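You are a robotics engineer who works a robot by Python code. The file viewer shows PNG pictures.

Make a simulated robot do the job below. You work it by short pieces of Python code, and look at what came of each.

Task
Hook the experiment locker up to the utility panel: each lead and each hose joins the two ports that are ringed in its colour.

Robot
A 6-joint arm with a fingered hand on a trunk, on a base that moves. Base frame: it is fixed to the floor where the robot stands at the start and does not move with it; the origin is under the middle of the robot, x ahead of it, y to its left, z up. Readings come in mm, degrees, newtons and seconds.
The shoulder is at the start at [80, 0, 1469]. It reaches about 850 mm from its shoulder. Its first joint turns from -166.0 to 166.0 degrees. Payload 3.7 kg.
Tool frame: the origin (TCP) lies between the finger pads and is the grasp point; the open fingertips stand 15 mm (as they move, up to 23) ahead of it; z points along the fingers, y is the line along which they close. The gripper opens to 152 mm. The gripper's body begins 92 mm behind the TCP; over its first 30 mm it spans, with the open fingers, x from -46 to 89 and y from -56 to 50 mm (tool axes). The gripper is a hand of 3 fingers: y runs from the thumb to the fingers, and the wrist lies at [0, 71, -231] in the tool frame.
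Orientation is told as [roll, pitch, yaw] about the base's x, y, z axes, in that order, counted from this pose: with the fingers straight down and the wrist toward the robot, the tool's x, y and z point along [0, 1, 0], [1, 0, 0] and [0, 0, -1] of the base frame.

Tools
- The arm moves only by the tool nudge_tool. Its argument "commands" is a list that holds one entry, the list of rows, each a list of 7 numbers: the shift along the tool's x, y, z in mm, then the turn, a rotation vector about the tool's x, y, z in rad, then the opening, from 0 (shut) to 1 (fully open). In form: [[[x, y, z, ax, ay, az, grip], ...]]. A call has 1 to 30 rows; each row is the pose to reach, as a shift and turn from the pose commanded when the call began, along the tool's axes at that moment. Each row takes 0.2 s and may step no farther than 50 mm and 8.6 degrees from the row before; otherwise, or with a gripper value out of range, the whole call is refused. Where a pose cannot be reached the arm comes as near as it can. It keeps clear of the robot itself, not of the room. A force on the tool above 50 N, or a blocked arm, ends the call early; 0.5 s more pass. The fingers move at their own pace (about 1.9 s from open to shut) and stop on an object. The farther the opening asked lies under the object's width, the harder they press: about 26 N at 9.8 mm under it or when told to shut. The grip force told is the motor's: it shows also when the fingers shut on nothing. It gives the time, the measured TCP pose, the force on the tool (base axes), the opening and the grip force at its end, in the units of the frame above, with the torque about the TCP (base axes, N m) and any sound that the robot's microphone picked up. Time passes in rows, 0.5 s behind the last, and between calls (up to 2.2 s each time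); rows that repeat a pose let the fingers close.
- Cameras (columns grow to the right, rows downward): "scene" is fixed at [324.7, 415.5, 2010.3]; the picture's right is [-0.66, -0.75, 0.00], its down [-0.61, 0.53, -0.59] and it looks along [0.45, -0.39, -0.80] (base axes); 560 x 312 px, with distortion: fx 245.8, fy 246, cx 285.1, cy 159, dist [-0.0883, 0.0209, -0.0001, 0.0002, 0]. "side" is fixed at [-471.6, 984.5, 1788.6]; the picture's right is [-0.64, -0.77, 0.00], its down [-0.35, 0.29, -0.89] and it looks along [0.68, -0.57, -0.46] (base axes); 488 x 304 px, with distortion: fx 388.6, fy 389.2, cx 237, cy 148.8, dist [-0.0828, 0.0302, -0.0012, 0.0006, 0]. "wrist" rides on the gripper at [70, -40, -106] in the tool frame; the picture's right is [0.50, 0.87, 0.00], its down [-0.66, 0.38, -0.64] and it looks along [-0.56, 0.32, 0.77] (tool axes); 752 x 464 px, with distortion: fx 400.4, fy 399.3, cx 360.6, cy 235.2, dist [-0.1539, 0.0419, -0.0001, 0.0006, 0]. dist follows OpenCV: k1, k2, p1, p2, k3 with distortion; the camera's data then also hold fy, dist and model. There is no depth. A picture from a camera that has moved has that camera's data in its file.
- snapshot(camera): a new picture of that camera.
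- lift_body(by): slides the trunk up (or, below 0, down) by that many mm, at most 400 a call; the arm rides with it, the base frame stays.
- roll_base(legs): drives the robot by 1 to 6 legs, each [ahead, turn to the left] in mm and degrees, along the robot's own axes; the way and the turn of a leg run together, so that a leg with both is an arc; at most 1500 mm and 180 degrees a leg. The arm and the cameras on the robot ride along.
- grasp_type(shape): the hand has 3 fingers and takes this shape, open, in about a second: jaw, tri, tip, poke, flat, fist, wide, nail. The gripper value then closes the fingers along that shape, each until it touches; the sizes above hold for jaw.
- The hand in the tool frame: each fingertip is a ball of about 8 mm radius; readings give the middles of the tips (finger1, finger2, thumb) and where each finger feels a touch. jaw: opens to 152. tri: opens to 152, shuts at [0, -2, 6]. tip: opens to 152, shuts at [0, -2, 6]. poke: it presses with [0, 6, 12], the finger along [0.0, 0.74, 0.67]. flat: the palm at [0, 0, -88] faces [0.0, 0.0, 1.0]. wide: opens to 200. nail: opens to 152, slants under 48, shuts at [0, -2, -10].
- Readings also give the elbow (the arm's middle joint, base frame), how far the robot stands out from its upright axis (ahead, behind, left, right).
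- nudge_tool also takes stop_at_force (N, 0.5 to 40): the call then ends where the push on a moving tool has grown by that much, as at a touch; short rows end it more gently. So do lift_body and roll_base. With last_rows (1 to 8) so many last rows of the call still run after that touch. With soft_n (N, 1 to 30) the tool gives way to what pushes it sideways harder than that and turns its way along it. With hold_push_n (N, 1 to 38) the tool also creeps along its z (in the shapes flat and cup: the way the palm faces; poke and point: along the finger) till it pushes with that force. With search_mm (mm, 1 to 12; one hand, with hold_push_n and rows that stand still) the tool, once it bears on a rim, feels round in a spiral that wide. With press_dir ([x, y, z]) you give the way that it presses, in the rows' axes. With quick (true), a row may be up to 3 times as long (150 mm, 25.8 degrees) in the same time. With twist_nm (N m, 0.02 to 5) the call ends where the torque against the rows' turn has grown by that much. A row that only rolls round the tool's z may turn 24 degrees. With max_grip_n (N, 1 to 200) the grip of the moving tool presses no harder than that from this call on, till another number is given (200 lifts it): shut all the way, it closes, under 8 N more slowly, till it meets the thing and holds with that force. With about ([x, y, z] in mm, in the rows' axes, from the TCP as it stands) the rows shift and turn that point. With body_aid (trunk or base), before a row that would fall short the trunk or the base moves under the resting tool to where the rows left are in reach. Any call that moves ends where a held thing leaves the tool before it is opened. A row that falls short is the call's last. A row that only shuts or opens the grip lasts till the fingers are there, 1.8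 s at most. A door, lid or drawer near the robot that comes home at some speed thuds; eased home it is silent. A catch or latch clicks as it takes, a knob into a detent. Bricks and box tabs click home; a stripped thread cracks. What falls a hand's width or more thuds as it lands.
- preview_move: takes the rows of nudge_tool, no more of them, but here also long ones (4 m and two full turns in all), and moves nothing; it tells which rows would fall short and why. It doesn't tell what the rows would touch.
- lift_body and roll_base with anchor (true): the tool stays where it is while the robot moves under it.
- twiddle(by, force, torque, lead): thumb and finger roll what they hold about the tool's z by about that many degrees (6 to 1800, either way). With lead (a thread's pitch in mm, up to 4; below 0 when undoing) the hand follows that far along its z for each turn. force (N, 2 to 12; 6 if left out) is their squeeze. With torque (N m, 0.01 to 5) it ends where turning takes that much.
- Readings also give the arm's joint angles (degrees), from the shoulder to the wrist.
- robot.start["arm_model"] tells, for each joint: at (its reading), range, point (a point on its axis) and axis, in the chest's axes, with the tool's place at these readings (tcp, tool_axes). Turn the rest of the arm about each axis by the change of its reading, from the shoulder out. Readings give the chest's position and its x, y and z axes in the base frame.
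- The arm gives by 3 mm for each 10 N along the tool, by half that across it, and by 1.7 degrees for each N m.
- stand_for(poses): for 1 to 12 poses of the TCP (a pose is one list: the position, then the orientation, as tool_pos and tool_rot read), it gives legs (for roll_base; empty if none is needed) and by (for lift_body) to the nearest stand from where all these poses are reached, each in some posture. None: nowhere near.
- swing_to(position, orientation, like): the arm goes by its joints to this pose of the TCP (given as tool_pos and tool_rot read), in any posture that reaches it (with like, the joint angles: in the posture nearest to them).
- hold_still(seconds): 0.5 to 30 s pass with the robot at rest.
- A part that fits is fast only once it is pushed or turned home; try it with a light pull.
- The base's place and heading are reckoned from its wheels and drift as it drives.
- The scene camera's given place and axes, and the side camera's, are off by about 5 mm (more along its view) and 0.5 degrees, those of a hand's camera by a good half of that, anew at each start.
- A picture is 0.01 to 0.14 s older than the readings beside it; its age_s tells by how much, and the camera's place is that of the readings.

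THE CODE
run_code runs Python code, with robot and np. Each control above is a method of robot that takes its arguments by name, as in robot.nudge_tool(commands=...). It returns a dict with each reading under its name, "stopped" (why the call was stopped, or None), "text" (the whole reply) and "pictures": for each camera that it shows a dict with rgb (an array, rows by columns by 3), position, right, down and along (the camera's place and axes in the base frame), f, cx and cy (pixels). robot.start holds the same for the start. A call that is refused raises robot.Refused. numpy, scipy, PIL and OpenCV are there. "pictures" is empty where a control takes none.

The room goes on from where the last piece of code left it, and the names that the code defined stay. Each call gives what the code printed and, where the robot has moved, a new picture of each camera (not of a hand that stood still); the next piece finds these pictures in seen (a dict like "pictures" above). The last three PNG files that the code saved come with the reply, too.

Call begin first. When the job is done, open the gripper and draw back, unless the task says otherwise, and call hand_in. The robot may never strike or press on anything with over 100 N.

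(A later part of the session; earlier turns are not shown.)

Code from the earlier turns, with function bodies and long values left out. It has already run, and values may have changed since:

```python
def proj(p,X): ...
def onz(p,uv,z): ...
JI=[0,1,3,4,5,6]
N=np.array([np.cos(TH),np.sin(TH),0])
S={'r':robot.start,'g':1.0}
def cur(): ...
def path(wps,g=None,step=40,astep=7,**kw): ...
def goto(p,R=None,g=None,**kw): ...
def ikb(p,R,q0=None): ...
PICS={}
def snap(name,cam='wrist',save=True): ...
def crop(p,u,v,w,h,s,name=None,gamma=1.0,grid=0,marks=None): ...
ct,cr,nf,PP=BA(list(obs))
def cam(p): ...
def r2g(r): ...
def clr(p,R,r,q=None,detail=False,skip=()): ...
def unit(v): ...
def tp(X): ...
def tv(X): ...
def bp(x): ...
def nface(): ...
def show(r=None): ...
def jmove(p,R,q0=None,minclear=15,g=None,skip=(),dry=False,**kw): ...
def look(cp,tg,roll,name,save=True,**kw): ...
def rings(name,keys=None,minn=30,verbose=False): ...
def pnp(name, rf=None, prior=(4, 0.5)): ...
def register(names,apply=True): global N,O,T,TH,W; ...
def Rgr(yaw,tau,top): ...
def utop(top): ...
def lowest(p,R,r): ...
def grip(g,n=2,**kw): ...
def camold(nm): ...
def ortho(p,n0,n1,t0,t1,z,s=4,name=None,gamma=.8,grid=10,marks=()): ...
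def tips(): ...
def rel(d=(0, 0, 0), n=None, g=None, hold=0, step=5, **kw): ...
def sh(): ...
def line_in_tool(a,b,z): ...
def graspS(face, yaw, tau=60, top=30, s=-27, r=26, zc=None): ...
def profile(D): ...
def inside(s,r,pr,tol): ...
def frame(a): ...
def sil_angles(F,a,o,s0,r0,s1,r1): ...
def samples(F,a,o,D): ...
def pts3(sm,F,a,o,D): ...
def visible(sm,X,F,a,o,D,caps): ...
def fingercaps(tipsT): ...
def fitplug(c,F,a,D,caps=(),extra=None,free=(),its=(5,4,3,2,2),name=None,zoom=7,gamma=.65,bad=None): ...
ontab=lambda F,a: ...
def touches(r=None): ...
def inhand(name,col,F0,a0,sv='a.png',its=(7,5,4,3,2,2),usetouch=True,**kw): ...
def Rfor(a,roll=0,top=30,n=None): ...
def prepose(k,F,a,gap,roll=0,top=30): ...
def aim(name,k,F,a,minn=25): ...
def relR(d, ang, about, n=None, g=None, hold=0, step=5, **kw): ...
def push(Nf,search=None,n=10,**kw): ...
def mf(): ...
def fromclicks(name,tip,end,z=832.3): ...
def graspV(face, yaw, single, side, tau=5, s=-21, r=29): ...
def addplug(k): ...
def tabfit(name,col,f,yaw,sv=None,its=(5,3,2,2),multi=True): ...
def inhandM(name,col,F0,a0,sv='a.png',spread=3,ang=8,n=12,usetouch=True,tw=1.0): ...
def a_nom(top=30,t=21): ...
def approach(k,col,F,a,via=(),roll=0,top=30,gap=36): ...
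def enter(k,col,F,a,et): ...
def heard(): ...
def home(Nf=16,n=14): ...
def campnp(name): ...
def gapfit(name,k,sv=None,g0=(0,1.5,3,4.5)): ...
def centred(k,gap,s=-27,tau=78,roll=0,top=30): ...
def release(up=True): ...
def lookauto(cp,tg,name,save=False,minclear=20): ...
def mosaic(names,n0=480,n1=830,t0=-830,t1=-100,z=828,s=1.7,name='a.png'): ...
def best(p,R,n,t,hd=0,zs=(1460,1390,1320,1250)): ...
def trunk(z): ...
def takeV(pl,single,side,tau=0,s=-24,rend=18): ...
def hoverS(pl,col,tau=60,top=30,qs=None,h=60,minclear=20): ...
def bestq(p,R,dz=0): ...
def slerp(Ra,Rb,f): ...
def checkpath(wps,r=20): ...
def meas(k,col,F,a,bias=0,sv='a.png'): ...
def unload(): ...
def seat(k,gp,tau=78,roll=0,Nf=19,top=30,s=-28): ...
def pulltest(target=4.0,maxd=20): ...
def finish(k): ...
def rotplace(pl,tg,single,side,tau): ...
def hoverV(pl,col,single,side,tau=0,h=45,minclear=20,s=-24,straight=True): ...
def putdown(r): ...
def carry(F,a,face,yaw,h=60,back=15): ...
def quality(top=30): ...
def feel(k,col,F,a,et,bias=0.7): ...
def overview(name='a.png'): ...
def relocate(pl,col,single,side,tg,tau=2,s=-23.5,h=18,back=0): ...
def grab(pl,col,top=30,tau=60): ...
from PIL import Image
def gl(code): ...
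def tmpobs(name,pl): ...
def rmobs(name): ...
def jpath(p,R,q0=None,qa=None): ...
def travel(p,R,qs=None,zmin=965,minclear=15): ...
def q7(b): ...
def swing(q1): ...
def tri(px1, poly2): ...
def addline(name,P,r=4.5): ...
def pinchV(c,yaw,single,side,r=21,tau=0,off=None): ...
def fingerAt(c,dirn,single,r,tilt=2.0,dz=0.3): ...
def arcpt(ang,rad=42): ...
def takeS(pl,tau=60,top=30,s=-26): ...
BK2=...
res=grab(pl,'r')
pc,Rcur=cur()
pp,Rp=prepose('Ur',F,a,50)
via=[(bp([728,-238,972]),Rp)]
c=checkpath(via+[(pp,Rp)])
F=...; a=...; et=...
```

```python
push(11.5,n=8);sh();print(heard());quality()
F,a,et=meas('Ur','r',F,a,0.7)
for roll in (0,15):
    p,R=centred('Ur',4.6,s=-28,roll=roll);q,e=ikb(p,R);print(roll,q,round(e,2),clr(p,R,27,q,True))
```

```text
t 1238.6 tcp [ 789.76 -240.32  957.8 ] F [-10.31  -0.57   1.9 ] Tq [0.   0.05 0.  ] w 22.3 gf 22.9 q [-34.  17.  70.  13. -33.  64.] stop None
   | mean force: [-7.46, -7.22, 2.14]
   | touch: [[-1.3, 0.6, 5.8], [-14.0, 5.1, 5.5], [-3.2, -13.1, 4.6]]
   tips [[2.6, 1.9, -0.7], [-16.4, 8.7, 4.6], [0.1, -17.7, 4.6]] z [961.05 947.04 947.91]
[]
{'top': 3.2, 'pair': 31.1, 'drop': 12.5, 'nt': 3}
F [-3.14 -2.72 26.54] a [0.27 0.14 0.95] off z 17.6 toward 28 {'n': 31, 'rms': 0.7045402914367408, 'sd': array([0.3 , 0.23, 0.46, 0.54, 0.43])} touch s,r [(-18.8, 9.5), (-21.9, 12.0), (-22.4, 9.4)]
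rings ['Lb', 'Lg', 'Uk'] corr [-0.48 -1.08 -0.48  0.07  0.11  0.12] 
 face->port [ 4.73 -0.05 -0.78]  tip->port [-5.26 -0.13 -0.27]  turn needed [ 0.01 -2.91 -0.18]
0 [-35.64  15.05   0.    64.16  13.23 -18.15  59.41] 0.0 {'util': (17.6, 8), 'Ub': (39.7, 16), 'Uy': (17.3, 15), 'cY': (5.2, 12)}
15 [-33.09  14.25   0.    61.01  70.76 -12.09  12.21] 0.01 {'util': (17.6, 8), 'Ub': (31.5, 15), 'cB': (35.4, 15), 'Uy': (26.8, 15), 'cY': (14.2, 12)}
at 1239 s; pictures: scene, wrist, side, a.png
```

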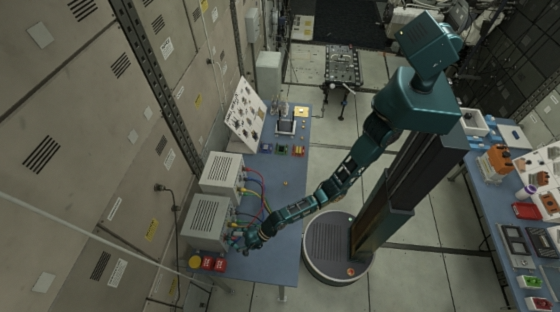

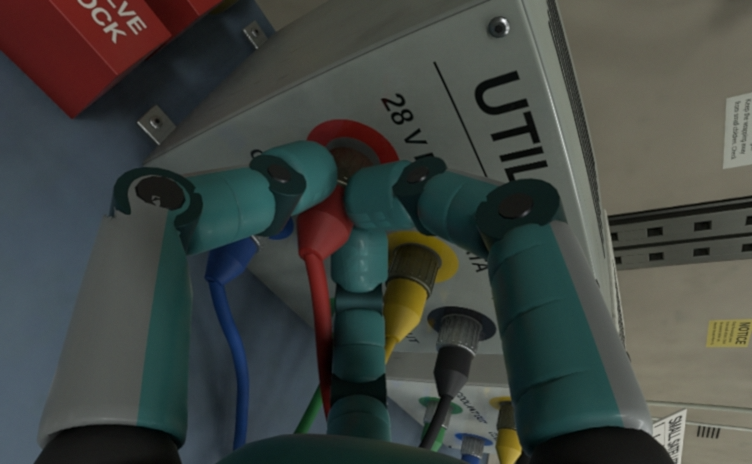

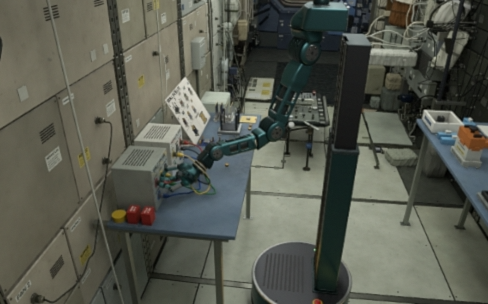

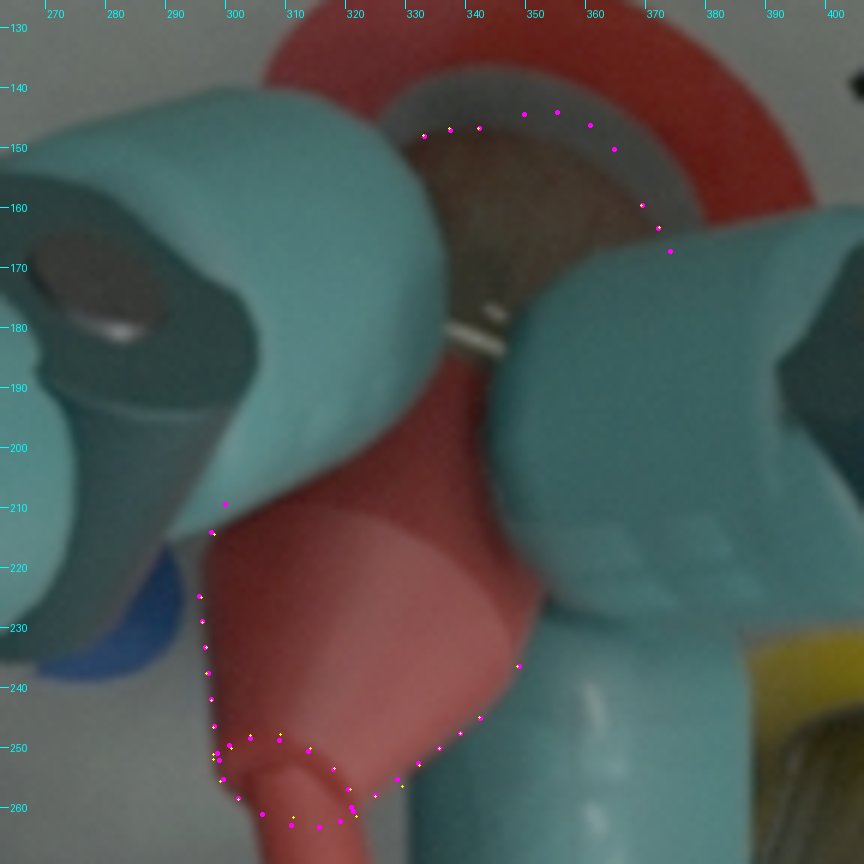

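```python
p,R=centred('Ur',4.6,s=-28,roll=-8);q,e=ikb(p,R);print(q,round(e,2),clr(p,R,27,q,True))
unload();grip(r2g(25),2);show()
snap('m2',save=False);gp=gapfit('m2','Ur','b.png',g0=(3,4.5,6))
if 2<gp<7: h=seat('Ur',gp,roll=-8);print(h)
```

```text
[-37.16  16.     0.    64.5   -1.35 -23.77  68.4 ] 0.0 {'util': (17.7, 8), 'Uy': (13.1, 15), 'cY': (2.7, 12)}
t 1240.2 tcp [ 791.81 -240.27  961.4 ] F [-1.04 -0.41  6.  ] Tq [-0.03 -0.07  0.02] w 10.0 gf 5.5 q [-34.  17.  71.  12. -33.  65.] stop None
   | mean force: [-0.29, -0.94, 6.09]
t 1241.8 tcp [ 792.45 -240.45  963.2 ] F [-0.4  0.9 -0.1] Tq [-0.    0.01  0.01] w 34.8 gf 0.0 q [-34.  17.  72.  12. -34.  65.] stop None
   | mean force: [0.03, 0.14, 0.07]
Ur gap etc [ 5.53 -0.49 -0.29] axis [1.   0.01 0.07] 74 1.02
[ 779.95 -240.92  943.77] [-37.69  15.51   0.    65.93  -2.47 -24.58  69.64] 0.0 {'util': (18.6, 8), 'Uy': (13.4, 15), 'cY': (2.9, 12)}
off [ 2.23 -0.44  5.73]
t 1247.7 tcp [ 781.34 -239.22  942.9 ] F [ 0.02 -0.42  1.3 ] Tq [-0.03 -0.06 -0.01] w 24.6 gf 18.7 q [-38.  16.  64.  -2. -23.  70.] stop None
   | mean force: [0.42, -0.48, 1.19]
   | touch: [[8.1, 5.2, 5.0], [-11.6, 4.8, 4.5], [-0.6, -12.0, 4.8]]
   tips [[11.6, 6.7, 4.0], [-13.9, 8.2, 4.2], [0.2, -17.5, 3.2]] z [955.02 936.3  931.8 ]
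t 1250.7 tcp [ 784.58 -240.25  942.1 ] F [-20.66  -2.98   4.9 ] Tq [-0.01 -0.14 -0.04] w 25.4 gf 23.5 q [-37.  17.  61.  -0. -22.  67.] stop None
   | mean force: [-11.15, -11.76, 3.95]
   | touch: [[8.3, 6.3, 7.3], [-11.4, 5.4, 5.1], [-0.7, -11.9, 3.2]]
   tips [[12.3, 7.1, 3.7], [-13.9, 8.2, 4.2], [0.2, -17.5, 3.2]] z [955.05 935.55 930.95]
[]
at 1251 s; pictures: scene, wrist, side, b.png, a.png
```

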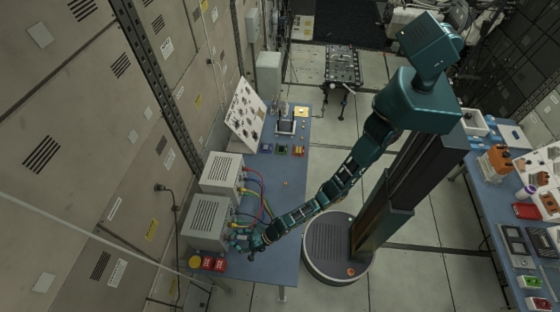

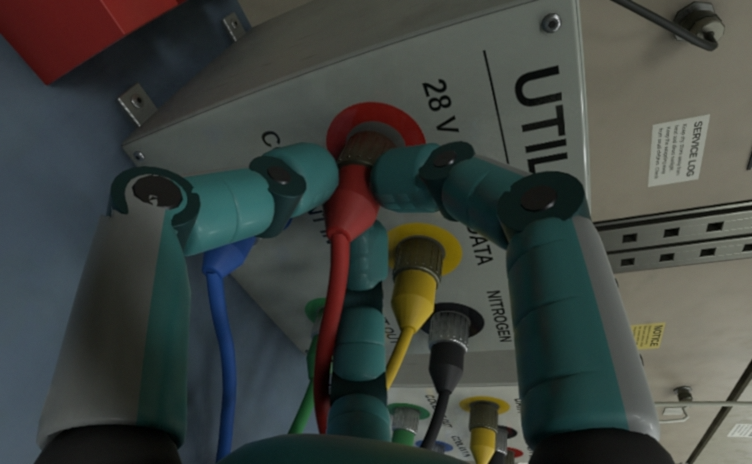

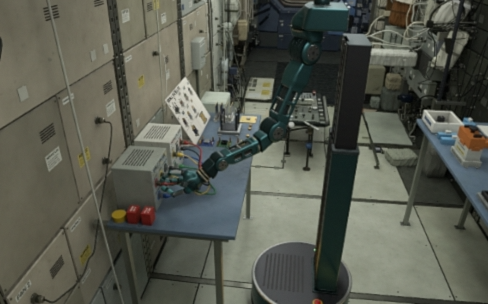

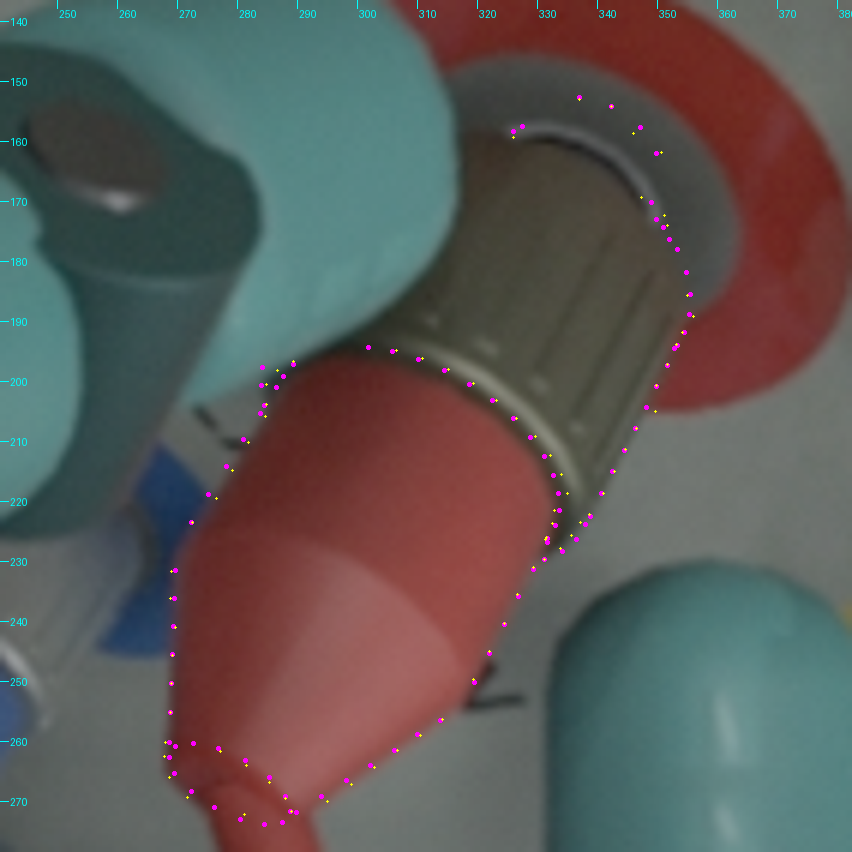

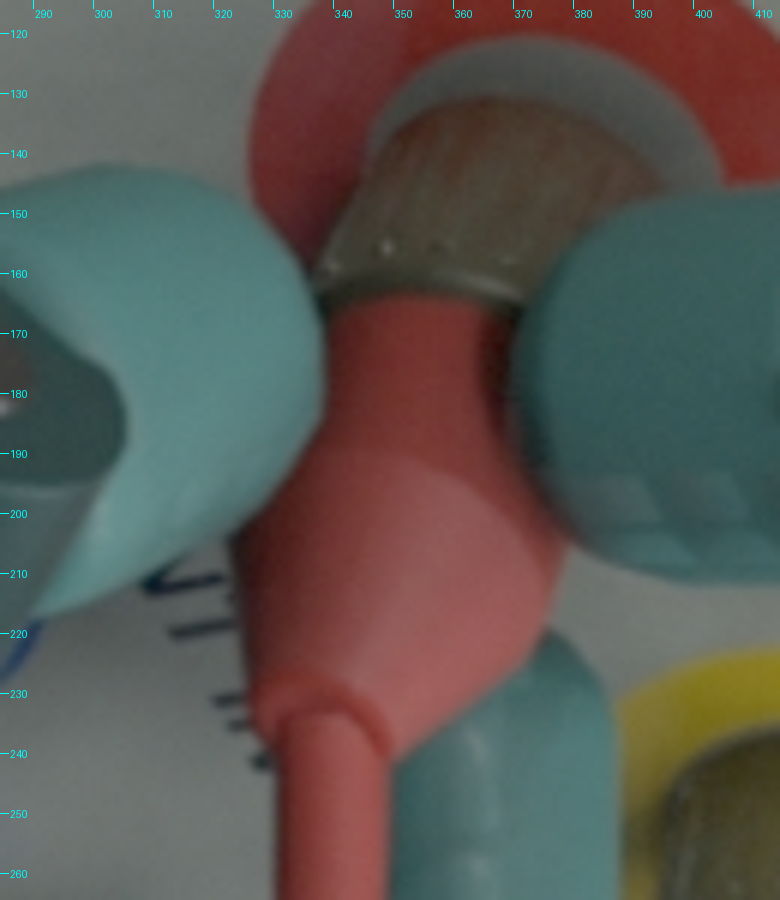

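```python
rel((-6,0,0),step=2,hold=3);print(mf())
for i in range(3):
    f=mf()
    if np.hypot(f[1],f[2])<0.9:break
    rel((0,float(np.clip(f[1]*.3,-1.5,1.5)),float(np.clip(f[2]*.3,-1.5,1.5))),hold=4);print(mf(),S['r']['ft_torque'])
sh()
snap('i4',save=False);crop(PICS['i4'],350,190,130,150,6,'b.png',0.6,10)
push(21,n=14);sh();h=heard();print(h)
snap('i4',save=False);crop(PICS['i4'],350,190,130,150,6,'a.png',0.6,10)
```

```text
[-10.3   -0.23   3.73]
[-9.82 -1.65  2.77] [0.05, -0.04, 0.02]
[-9.4  -0.52  1.22] [0.04, -0.04, -0.02]
[-9.29  0.05  1.35] [0.04, -0.03, 0.01]
t 1255.3 tcp [ 784.24 -240.48  942.6 ] F [-9.44  0.4   0.8 ] Tq [ 0.01 -0.05  0.01] w 25.3 gf 22.8 q [-37.  17.  63.  -0. -23.  68.] stop None
   | mean force: [-6.96, -6.16, 1.35]
   | touch: [[6.7, 4.4, 5.6], [-11.0, 5.0, 4.0], [-0.9, -11.8, 3.9]]
   tips [[12.3, 7.1, 3.7], [-13.9, 8.2, 4.2], [0.2, -17.5, 3.2]] z [955.54 935.99 931.49]
t 1258.3 tcp [ 788.61 -241.3   943.3 ] F [-19.54  -0.09   3.5 ] Tq [-0.01 -0.    0.02] w 25.4 gf 23.3 q [-36.  18.  61.   1. -23.  66.] stop None
   | mean force: [-13.63, -12.43, 3.19]
   | touch: [[7.3, 5.5, 4.6], [-11.1, 4.6, 4.2], [-1.4, -12.3, 4.0]]
   | heard: snap
   tips [[10.9, 6.8, 1.9], [-13.9, 8.2, 4.2], [0.2, -17.5, 3.2]] z [955.36 936.72 932.16]
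['heard: snap']
at 1258 s; pictures: scene, wrist, side, b.png, a.png
```

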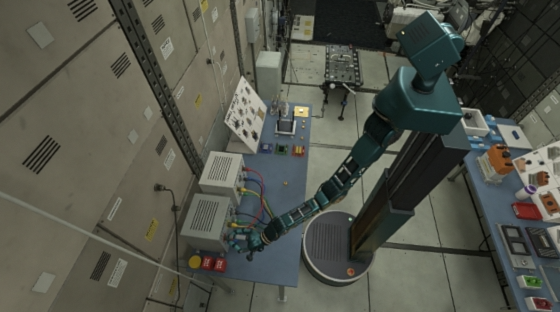

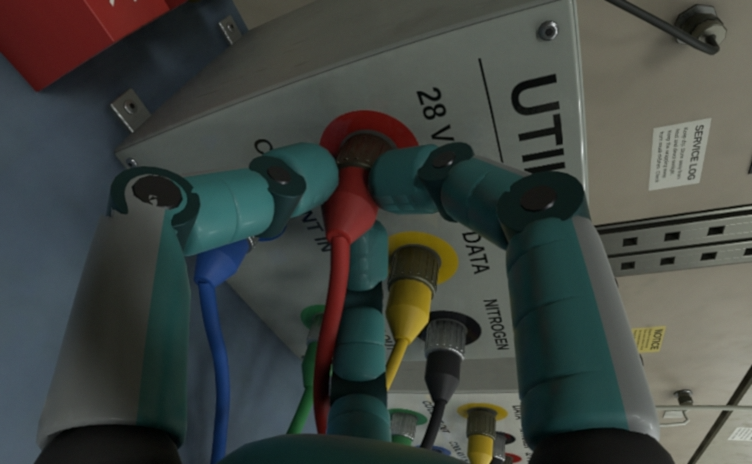

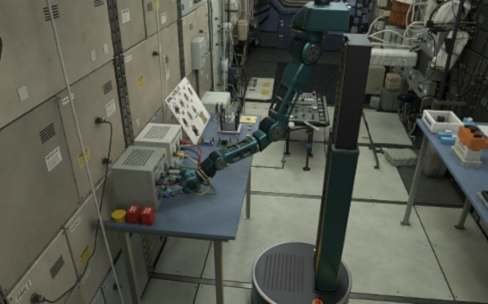

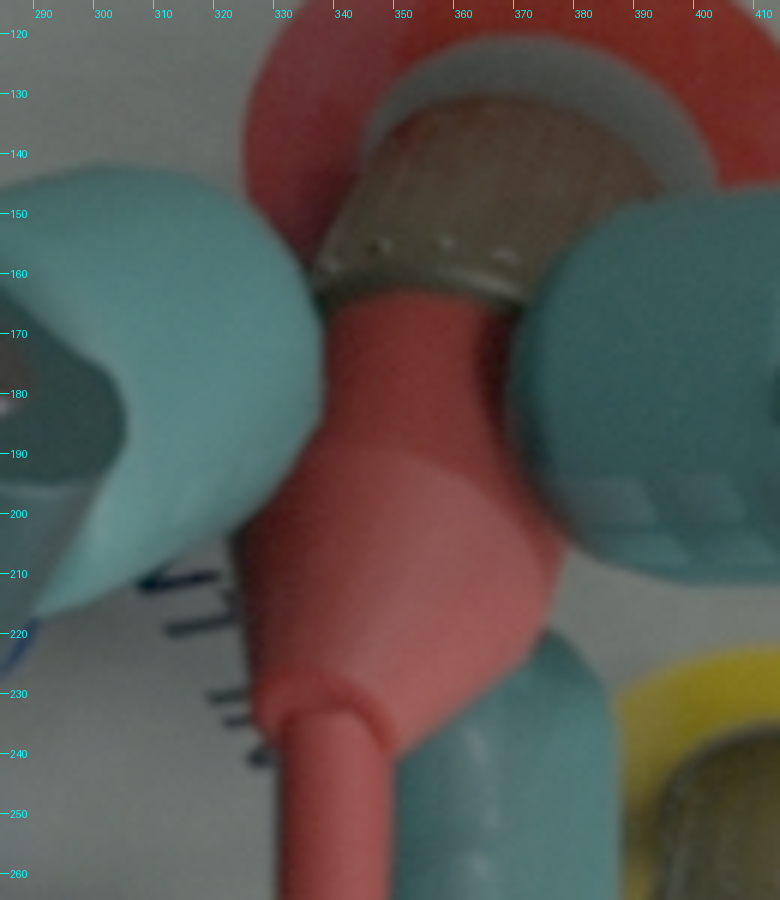

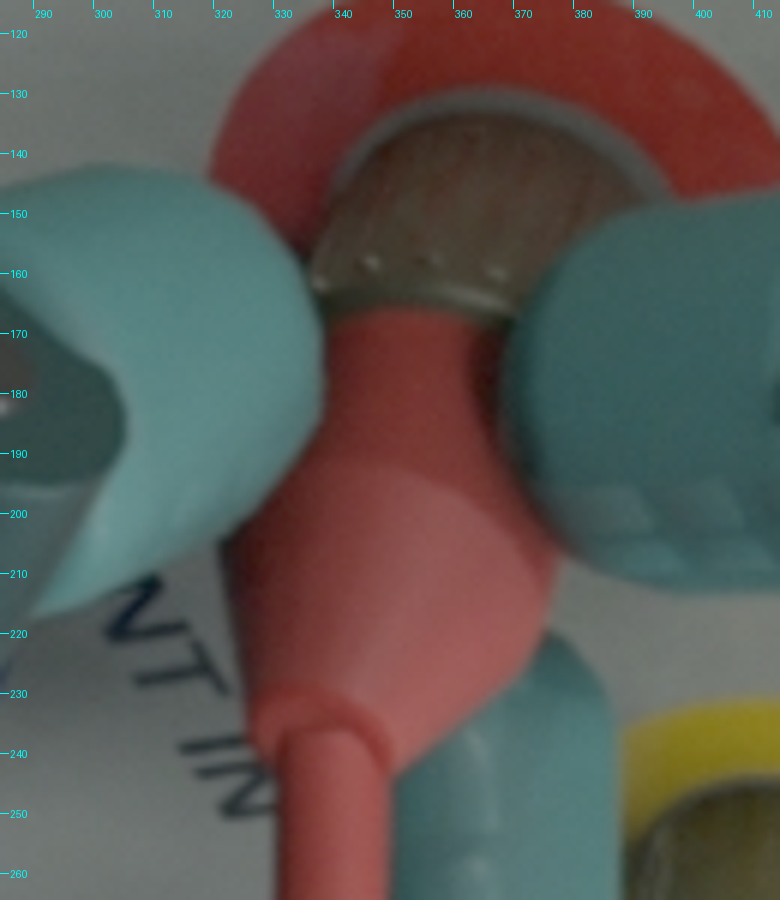

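```python
ok=pulltest();print('holds',ok)
if ok:
    release();snap('m2',save=False);gapfit('m2','Ur','a.png',g0=(0,1.5));addplug('Ur')
    r=rel((-10,5,25),step=6,stop_at_force=4);show()
    r=rel((-30,10,45),step=10,stop_at_force=4);show()
```

```text
[(3.0, -16.1, 788.5), (6.0, -12.1, 788.3), (9.0, -6.9, 788.0), (12.0, -2.6, 788.5), (14.6, 2.4, 788.1), (15.4, 3.1, 788.1), (16.0, 5.0, 787.9)]
holds True
t 1266.5 tcp [ 787.84 -240.21  943.6 ] F [-0.24 -0.86  0.3 ] Tq [0.01 0.01 0.03] w 47.4 gf 0.1 q [-37.  17.  63.  -1. -23.  68.] stop None
   | mean force: [0.06, 0.16, 0.64]
t 1269.3 tcp [ 760.31 -240.53  965.3 ] F [-0.29  0.13  0.4 ] Tq [ 0.02 -0.04  0.02] w 47.4 gf 0.0 q [-39.  12.  75.  -4. -30.  72.] stop None
Ur gap etc [ 0.33 -0.12 -0.1 ] axis [1.   0.02 0.03] 93 0.98
t 1270.9 tcp [ 751.35 -235.99  989.7 ] F [-0.11 -0.57 -0.7 ] Tq [-0.03 -0.03  0.02] w 47.4 gf 0.0 q [-41.  10.  82.  -6. -36.  74.] stop None
t 1273.4 tcp [ 718.42 -227.19 1035.4 ] F [-0.44  0.26  0.2 ] Tq [-0.03 -0.03  0.01] w 47.4 gf 0.0 q [-46.   7.  96. -10. -48.  78.] stop None
at 1273 s; pictures: scene, wrist, side, a.png
```

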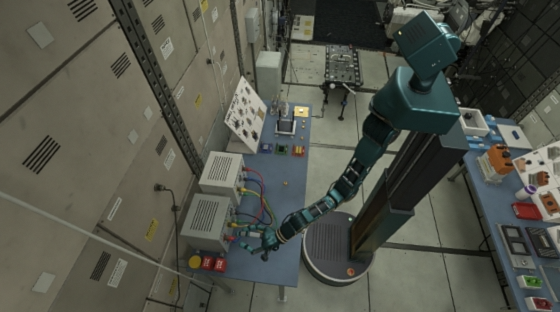

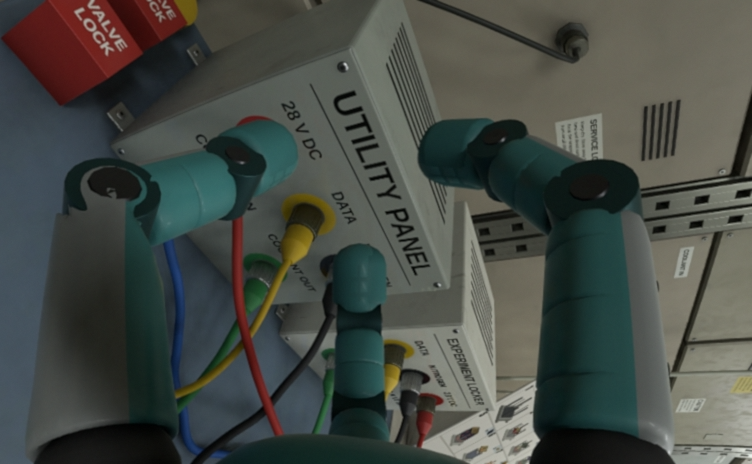

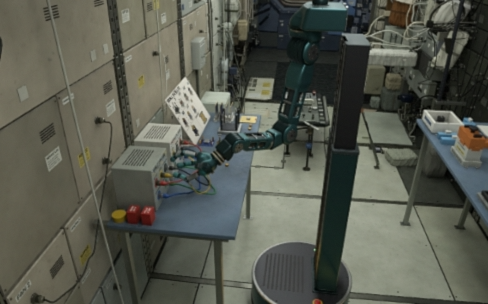

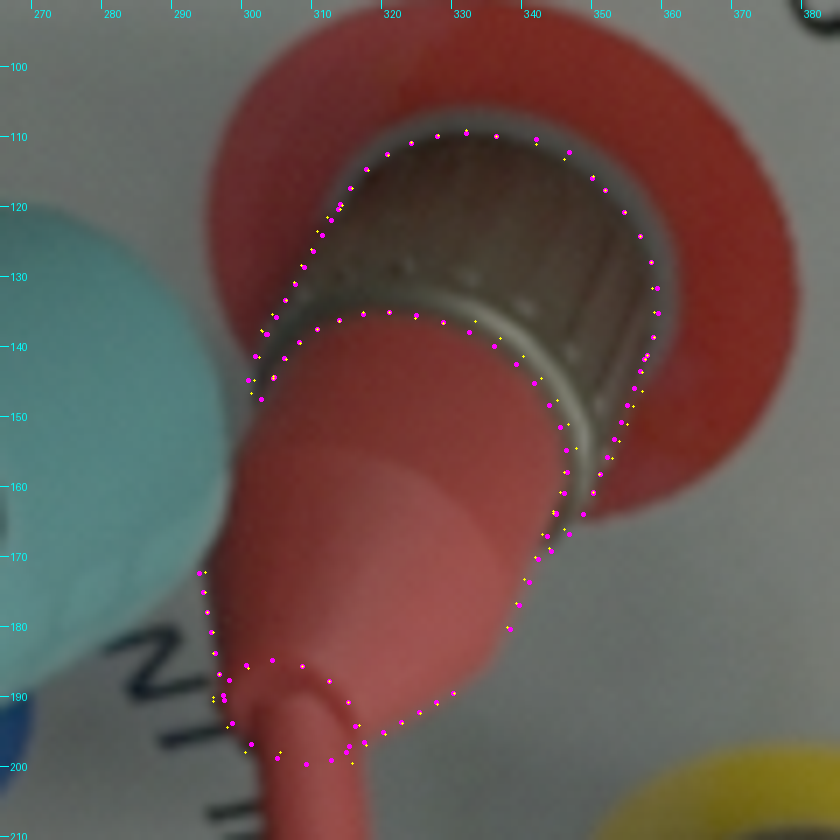

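```python
addline('cR',[(775,-241,942),(735,-265,940),(700,-330,932),(690,-420,928),(700,-520,928),(735,-595,936),(775,-614,942)],10)
p,R=cur();goto(bp([660,tp(p)[1],1060]),R,step=20);grip(1.0,2)
lookauto((640,-300,1130),(815,-300,915),'f1')
lookauto((640,-552,1130),(815,-552,915),'f2')
for nm,ks in (('f1',['Ur','Uy','Uk','Ub','Ug']),('f2',['Ly','Lk','Lr','Lg','Lb'])):
    for k in ks:
        try: gapfit(nm,k,None)
        except Exception as e: print(k,'fit failed',e)
    im=Image.fromarray(np.array(PICS[nm]['rgb']).astype(np.uint8)).crop((170,70,570,420));im.resize((1200,1050),Image.LANCZOS).save(nm+'.png')
```

```text
Traceback (most recent call last):
  File "code203", line 3, in <module>
    lookauto((640,-300,1130),(815,-300,915),'f1')
    ~~~~~~~~^^^^^^^^^^^^^^^^^^^^^^^^^^^^^^^^^^^^^
  File "code69", line 9, in lookauto
    assert opts,'no view'
           ^^^^
AssertionError: no view
at 1277 s; pictures: scene, wrist, side
```

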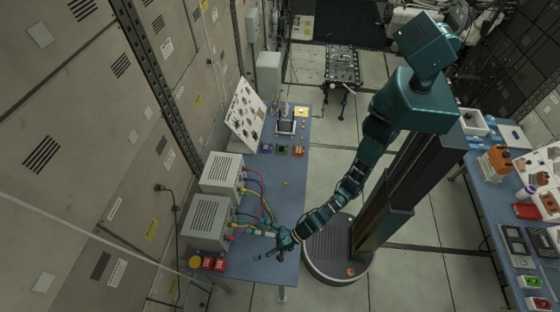

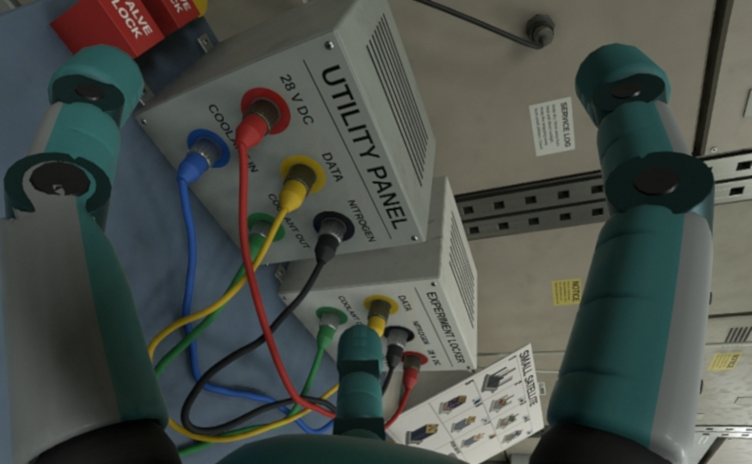

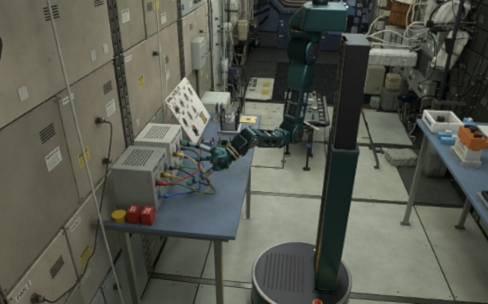

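```python
def chk(nm,ks):
    snap(nm,save=False)
    for k in ks:
        try: gapfit(nm,k,None)
        except Exception as e: print(k,'fit failed',e)
    im=Image.fromarray(np.array(PICS[nm]['rgb']).astype(np.uint8)).crop((150,40,480,330));im.resize((1155,1015),Image.LANCZOS).save(nm+'.png')
p,R=cur();w=[(bp([675,-262,1050]),R)]
if checkpath(w,84)>12: path(w,step=15)
chk('f1',['Ur','Uy','Uk','Ub','Ug'])
w=[(bp([670,-380,1060]),R),(bp([680,-515,1050]),R)]
if checkpath(w,84)>12:
    path(w,step=20);show();chk('f2',['Ly','Lk','Lr','Lg','Lb'])
```

```text
path clear 72.6 (array([ 675., -262., 1050.]), {}) margin 18 max step 2 end [-47.  -1. 111. -11. -54.  79.]
Ur gap etc [ 0.54 -0.04 -0.09] axis [1.   0.01 0.02] 97 0.8
Uy gap etc [-1.58 -0.17  0.02] axis [1.   0.03 0.05] 102 0.85
Uk gap etc [-1.96 -0.01 -0.1 ] axis [1.   0.03 0.05] 105 1.0
Ub gap etc [-0.61 -0.44  0.02] axis [1.   0.   0.04] 96 0.86
Ug gap etc [-1.12 -0.01 -0.01] axis [ 1.   -0.    0.01] 95 1.01
path clear 53.9 (array([ 680., -515., 1050.]), {}) margin 3 max step 4 end [ 12. -14. 124.  42. -70.  18.]
t 1280.5 tcp [ 680.18 -515.62 1050.3 ] F [-0.42 -0.02 -0.3 ] Tq [-0.01 -0.02 -0.04] w 151.9 gf 0.0 q [ 13. -14. 123.  43. -70.  17.] stop None
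Ly gap etc [ 2.35 -0.29  0.19] axis [ 1.   -0.02  0.03] 99 0.74
Lk gap etc [ 0.54 -0.25  0.03] axis [ 1.   -0.    0.04] 99 0.85
Lr gap etc [ 0.01 -0.26  0.09] axis [ 1.   -0.04  0.01] 104 0.89
Lg gap etc [-0.1  -0.08 -0.07] axis [1.   0.01 0.04] 81 1.06
Lb gap etc [-0.69 -0.25  0.04] axis [1.   0.   0.01] 93 1.02
at 1281 s; pictures: scene, wrist, side, f1.png, f2.png
```

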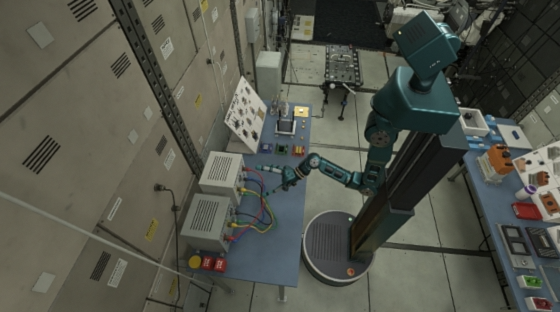

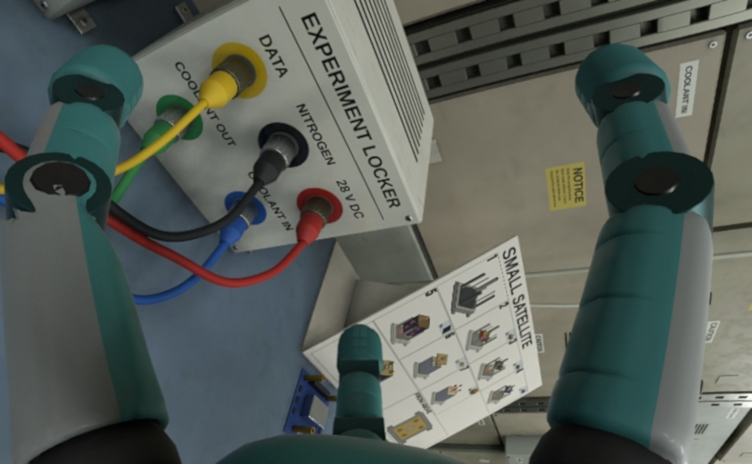

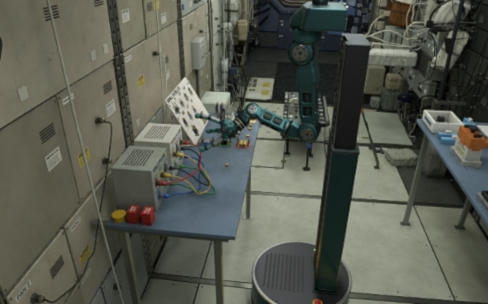

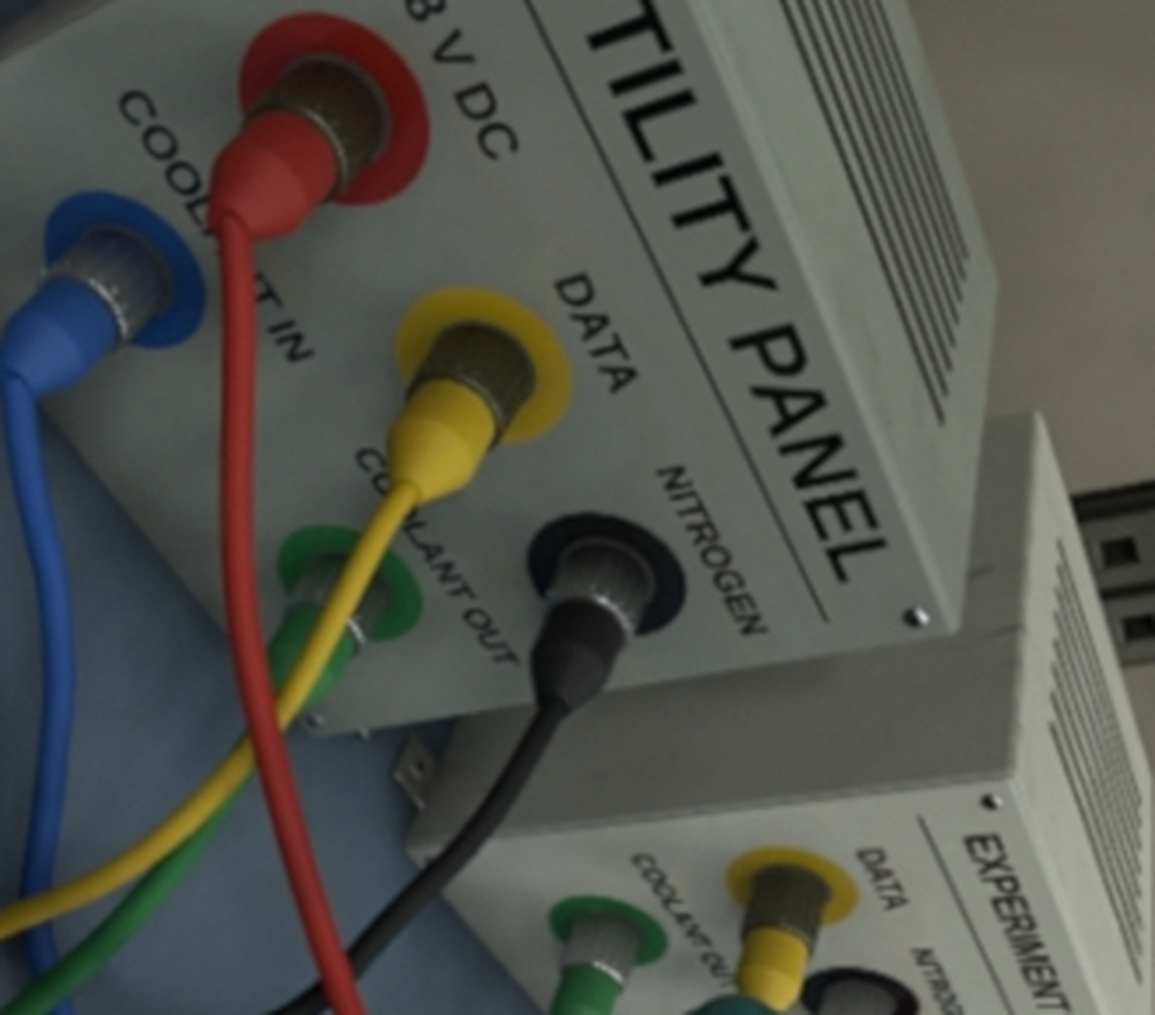

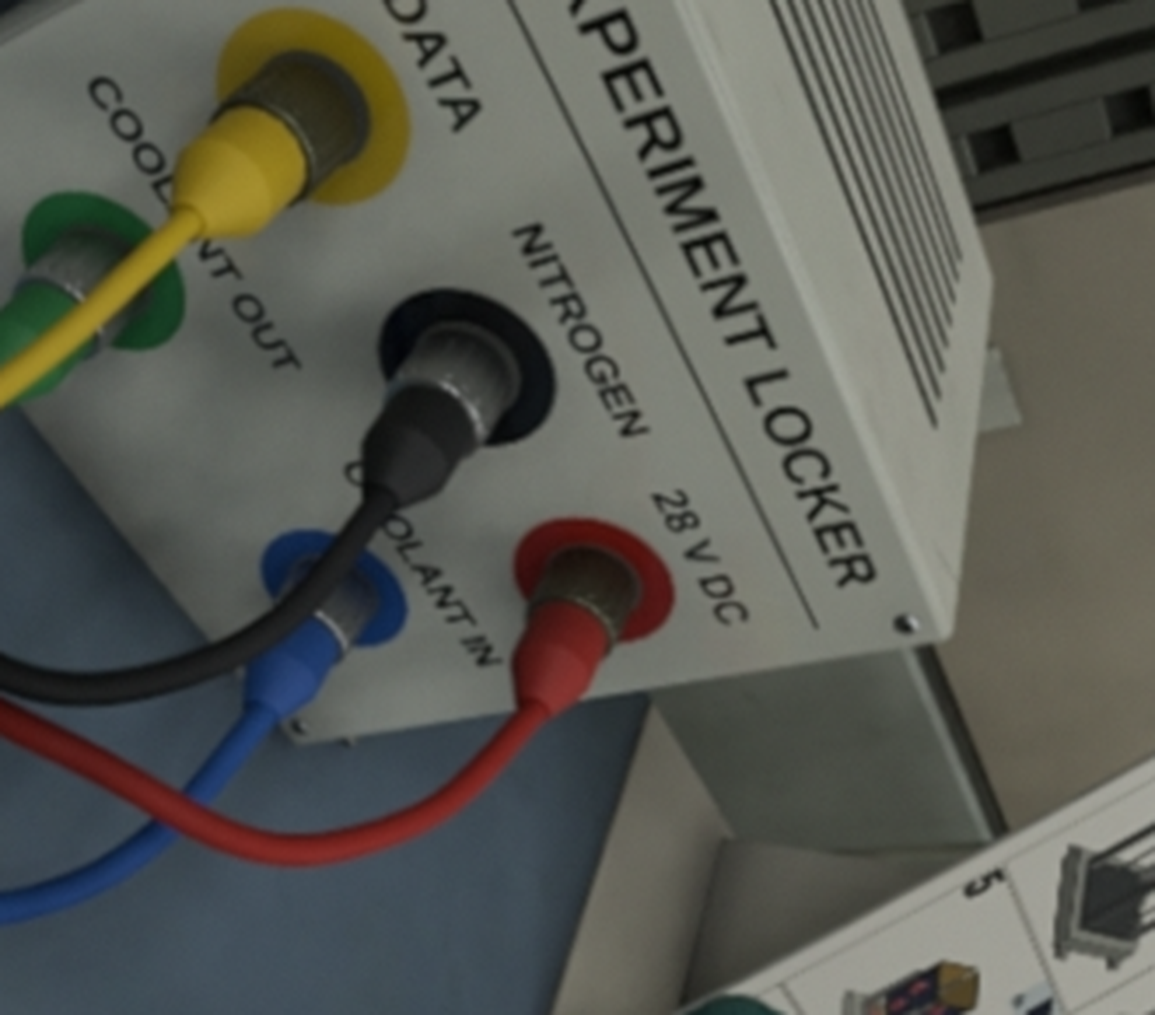

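```python
grip(r2g(40),2)
p,R=centred('Ly',0,s=-28);pe=p+bp([-45,0,62])-bp([0,0,0])
w=[(bp([720,-490,1040]),R),(pe,R)]
if checkpath(w,40)>10:
    path(w,step=12);show();snap('m2',save=False);gapfit('m2','Ly','a.png',g0=(0,1.5,3));gapfit('m2','Lk','b.png',g0=(0,1.5,3))
```

```text
path clear 33.5 (array([ 741.57, -490.07, 1005.13]), {'cK': (39.5, 15), 'cR': (33.5, 13)}) margin 6 max step 4 end [  7.  -6. 104.  49. -58.  16.]
t 1285.2 tcp [ 742.66 -489.01 1006.7 ] F [-1.04  0.79 -0.1 ] Tq [-0.01 -0.01  0.02] w 63.9 gf 0.0 q [  6.  -5. 103.  49. -58.  16.] stop None
Ly gap etc [2.23 0.06 0.14] axis [ 1.   -0.02  0.05] 63 0.8
Lk gap etc [ 0.2  -0.08 -0.26] axis [1.   0.01 0.06] 82 0.91
at 1285 s; pictures: scene, wrist, side, a.png, b.png
```

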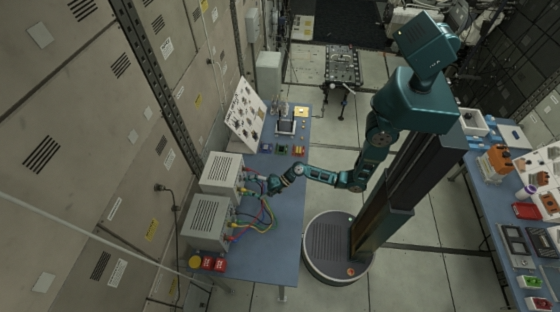

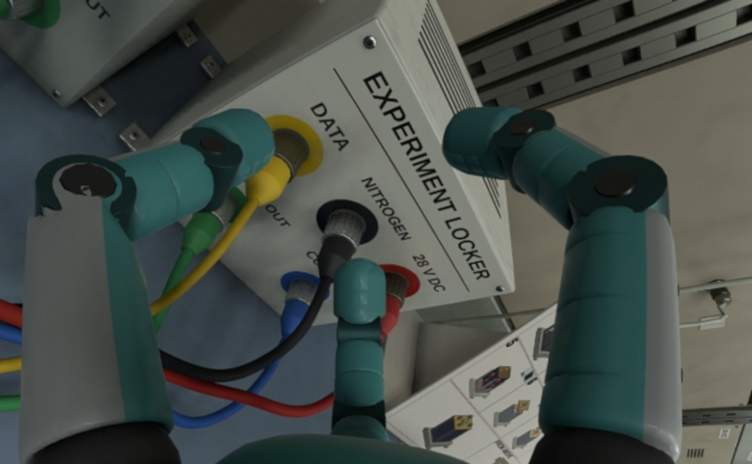

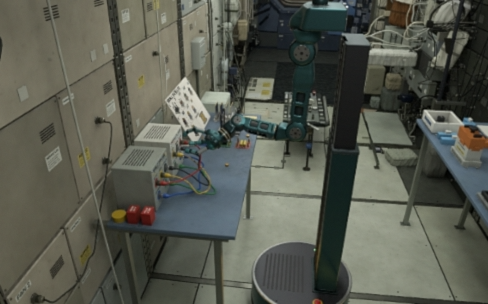

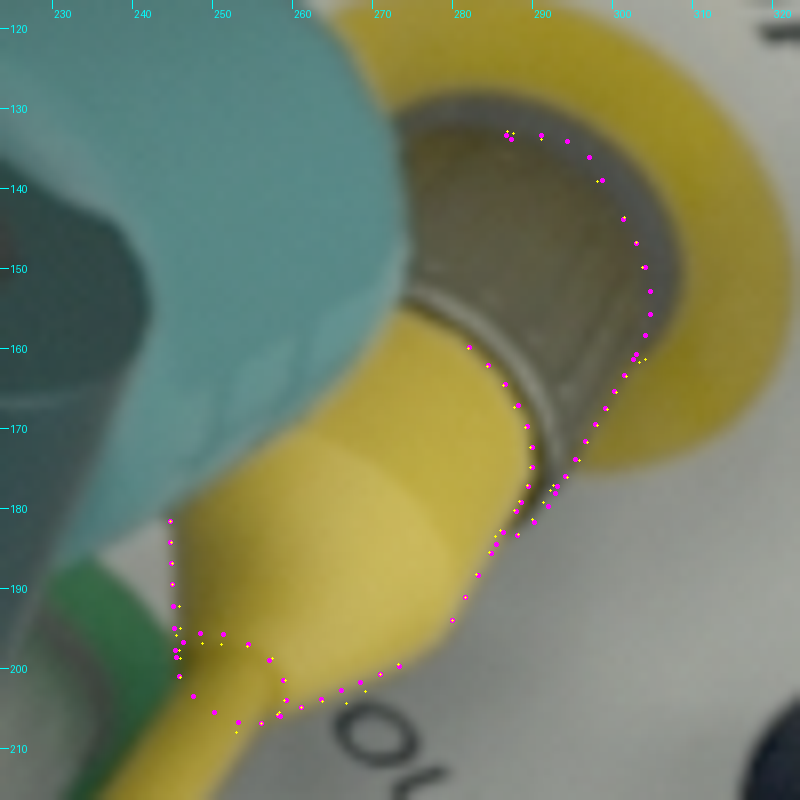

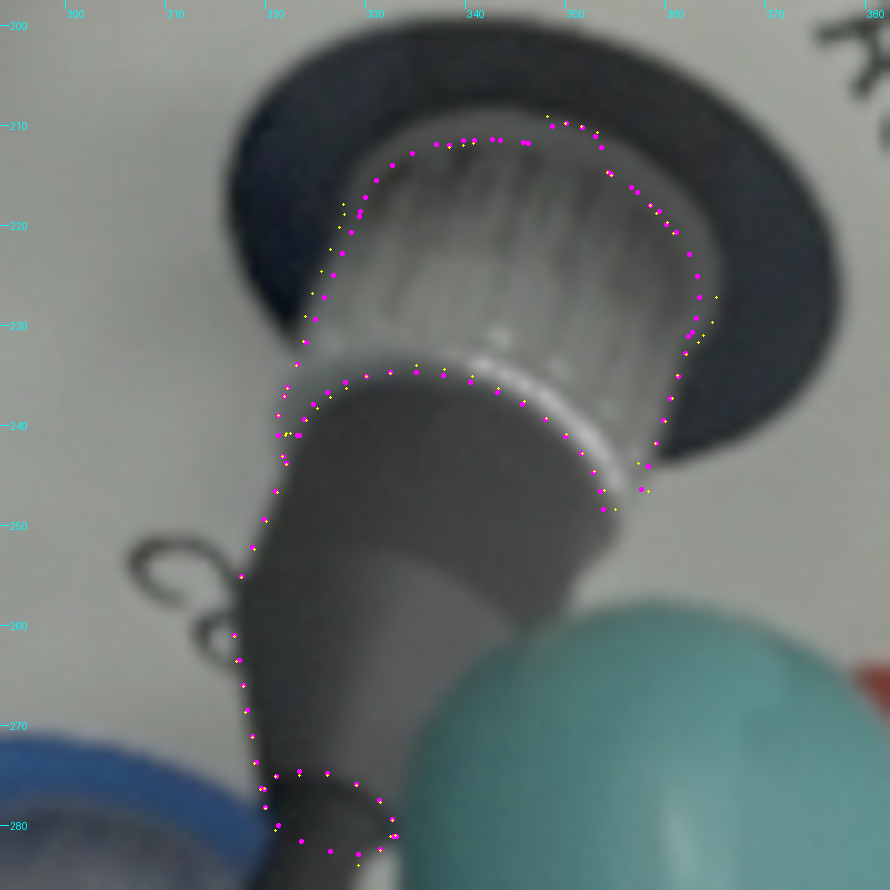

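```python
def tri2(n1,px1,n2,px2):
    ca,cb=cam(n1),cam(n2);P2=np.array(px2,float);P2=np.vstack([np.linspace(P2[i],P2[i+1],25) for i in range(len(P2)-1)]);out=[]
    for u in px1:
        best=None
        for z in np.arange(830,960,1.0):
            X=onz(ca,u,z);d=np.linalg.norm(P2-proj(cb,X)[0],axis=1).min()
            if best is None or d<best[0]:best=(d,tp(X))
        out.append(best[1]);print(np.round(best[1]),round(best[0],1))
    return out
print('black');BK3=tri2('m2',[(322,292),(300,335),(270,360),(235,374),(200,373),(165,358)],'f2',[(256,183),(243,207),(222,226),(195,235),(165,235),(135,222),(110,206)])
print('red');RD3=tri2('m2',[(330,403),(300,411),(265,403),(225,393),(190,382)],'f2',[(302,243),(285,265),(262,279),(237,283),(210,275),(180,259),(145,242),(110,222)])
```

```text
black
[ 765. -550.  942.] 0.3
[ 741. -552.  934.] 0.2
[ 724. -546.  926.] 0.6
[ 709. -532.  922.] 0.2
[ 702. -516.  920.] 0.4
[ 702. -504.  910.] 0.4
red
[ 720. -587.  935.] 0.2
[ 708. -570.  932.] 0.4
[ 705. -554.  923.] 0.1
[ 701. -535.  917.] 0.3
[ 700. -520.  910.] 0.3
at 1285 s; pictures: none, as the robot has not moved
```

```python
rmobs('cK');rmobs('cR')
addline('cK',[(775,-364,942),(735,-372,930),(700,-374,917)]+BK2[:4]+[(628,-430,872),(670,-475,892)]+BK3[::-1]+[(775,-552,942)],4)
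addline('cR',[(775,-241,942),(735,-265,935),(700,-330,915),(690,-420,905),(695,-480,905)]+RD3[::-1]+[(745,-605,940),(775,-614,942)],4)
for tau in (78,72,66):
  for roll in (-45,-30,-15,0,15,30):
    p,R=centred('Ly',2,s=-28,tau=tau,roll=roll);q,e=ikb(p,R);d=clr(p,R,24,q,True,skip=('Ly','cY'));print(tau,roll,np.round(q[JI]),round(e,1),{k:v for k,v in d.items() if v[0]<15})
```

```text
78 -45 [ -9.   2.  86.  -3. -45.  25.] 0.0 {'Lk': (14.0, 15), 'cK': (8.2, 43), 'cR': (0.5, 18)}
78 -30 [ -4.   2.  86.  18. -44.  17.] 0.0 {'Lk': (9.9, 15), 'cK': (4.7, 13), 'cR': (6.7, 18)}
78 -15 [  1.   2.  85.  38. -46.   9.] 0.0 {'Lk': (11.5, 15), 'cK': (-1.0, 12), 'cR': (13.5, 37)}
78 0 [  6.   3.  81.  57. -49.   2.] 0.0 {'cK': (-1.2, 11), 'cR': (8.5, 10)}
78 15 [  9.   4.  75.  75. -53.  -4.] 0.0 {'cK': (-6.4, 10), 'cR': (3.0, 10)}
78 30 [ 12.   7.  67.  91. -58.  -8.] 0.0 {'cK': (-8.2, 10), 'cR': (-0.6, 10)}
72 -45 [-11.   4.  87.  -7. -53.  33.] 0.0 {'locker': (13.2, 8), 'cK': (7.3, 43), 'cR': (6.8, 19)}
72 -30 [ -6.   3.  89.  12. -52.  27.] 0.0 {'locker': (13.2, 8), 'Lk': (11.1, 15), 'cK': (7.7, 14), 'cR': (12.8, 19)}
72 -15 [  0.   3.  88.  31. -53.  20.] 0.0 {'locker': (13.2, 8), 'Lk': (11.9, 15), 'cK': (2.4, 12)}
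72 0 [  5.   4.  85.  50. -55.  13.] 0.0 {'locker': (13.2, 8), 'cK': (-0.6, 12)}
72 15 [ 10.   5.  79.  67. -58.   8.] 0.0 {'locker': (13.1, 8), 'cK': (-1.7, 11), 'cR': (7.6, 10)}
72 30 [ 13.   7.  70.  84. -63.   3.] 0.0 {'locker': (13.1, 8), 'cK': (-7.1, 10), 'cR': (2.3, 10)}
66 -45 [-14.   6.  88. -10. -61.  40.] 0.0 {'locker': (10.9, 8), 'cK': (8.0, 43), 'cR': (11.7, 19)}
66 -30 [ -7.   5.  91.   8. -60.  34.] 0.0 {'locker': (10.9, 8), 'Lk': (12.6, 15), 'cK': (10.1, 14)}
66 -15 [ -1.   5.  91.  26. -60.  28.] 0.0 {'locker': (10.9, 8), 'Lk': (12.4, 15), 'cK': (5.8, 13)}
66 0 [  5.   5.  88.  44. -62.  23.] 0.0 {'locker': (10.9, 8), 'cK': (0.4, 12)}
66 15 [ 10.   7.  82.  62. -64.  17.] 0.0 {'locker': (10.8, 8), 'cK': (0.5, 11), 'cR': (14.0, 11)}
66 30 [ 15.   9.  72.  78. -68.  12.] 0.0 {'locker': (10.8, 8), 'cK': (-2.2, 10), 'cR': (6.0, 10)}
at 1285 s; pictures: none, as the robot has not moved
```

```python
grip(r2g(29),2)
p,R=centred('Ly',2.2,s=-28,tau=74,roll=-30);u=R@utop(30);u=unit(u-N*(u@N));print(tv(u))
w=[(p+58*u-25*N,R),(p+32*u-6*N,R)]
c=checkpath(w,29)
if c>3:
    r=path(w,step=8,astep=4,stop_at_force=4);sh()
    r=path([(p+8*u,R)],step=4,stop_at_force=3);sh()
```

```text
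[-0.    0.5   0.87]
path clear 15.8 (array([ 778.45, -473.36,  970.98]), {'locker': (18.8, 8), 'Ly': (15.8, 26), 'Lk': (35.1, 15), 'cY': (20.3, 26), 'cK': (33.7, 15), 'cR': (31.0, 20)}) margin 14 max step 7 end [ -8.   2.  96.  10. -55.  29.]
t 1289.7 tcp [ 780.5  -474.17  970.5 ] F [ 0.11 -0.63 -0.2 ] Tq [-0.01  0.03  0.01] w 41.3 gf 0.1 q [ -8.   2.  94.  10. -53.  29.] stop None
   tips [[25.0, 13.9, 5.6], [-25.0, 13.6, 5.9], [-0.1, -28.6, 5.0]] z [992.85 968.82 945.01]
t 1291.3 tcp [ 785.15 -487.87  947.5 ] F [ 0.35 -1.26  1.1 ] Tq [ 0.02 -0.03  0.  ] w 41.3 gf 0.0 q [ -5.   3.  89.  13. -50.  24.] stop None
   tips [[25.0, 13.9, 5.6], [-25.0, 13.6, 5.9], [-0.1, -28.6, 5.0]] z [969.68 945.92 921.94]
at 1291 s; pictures: scene, wrist, side
```

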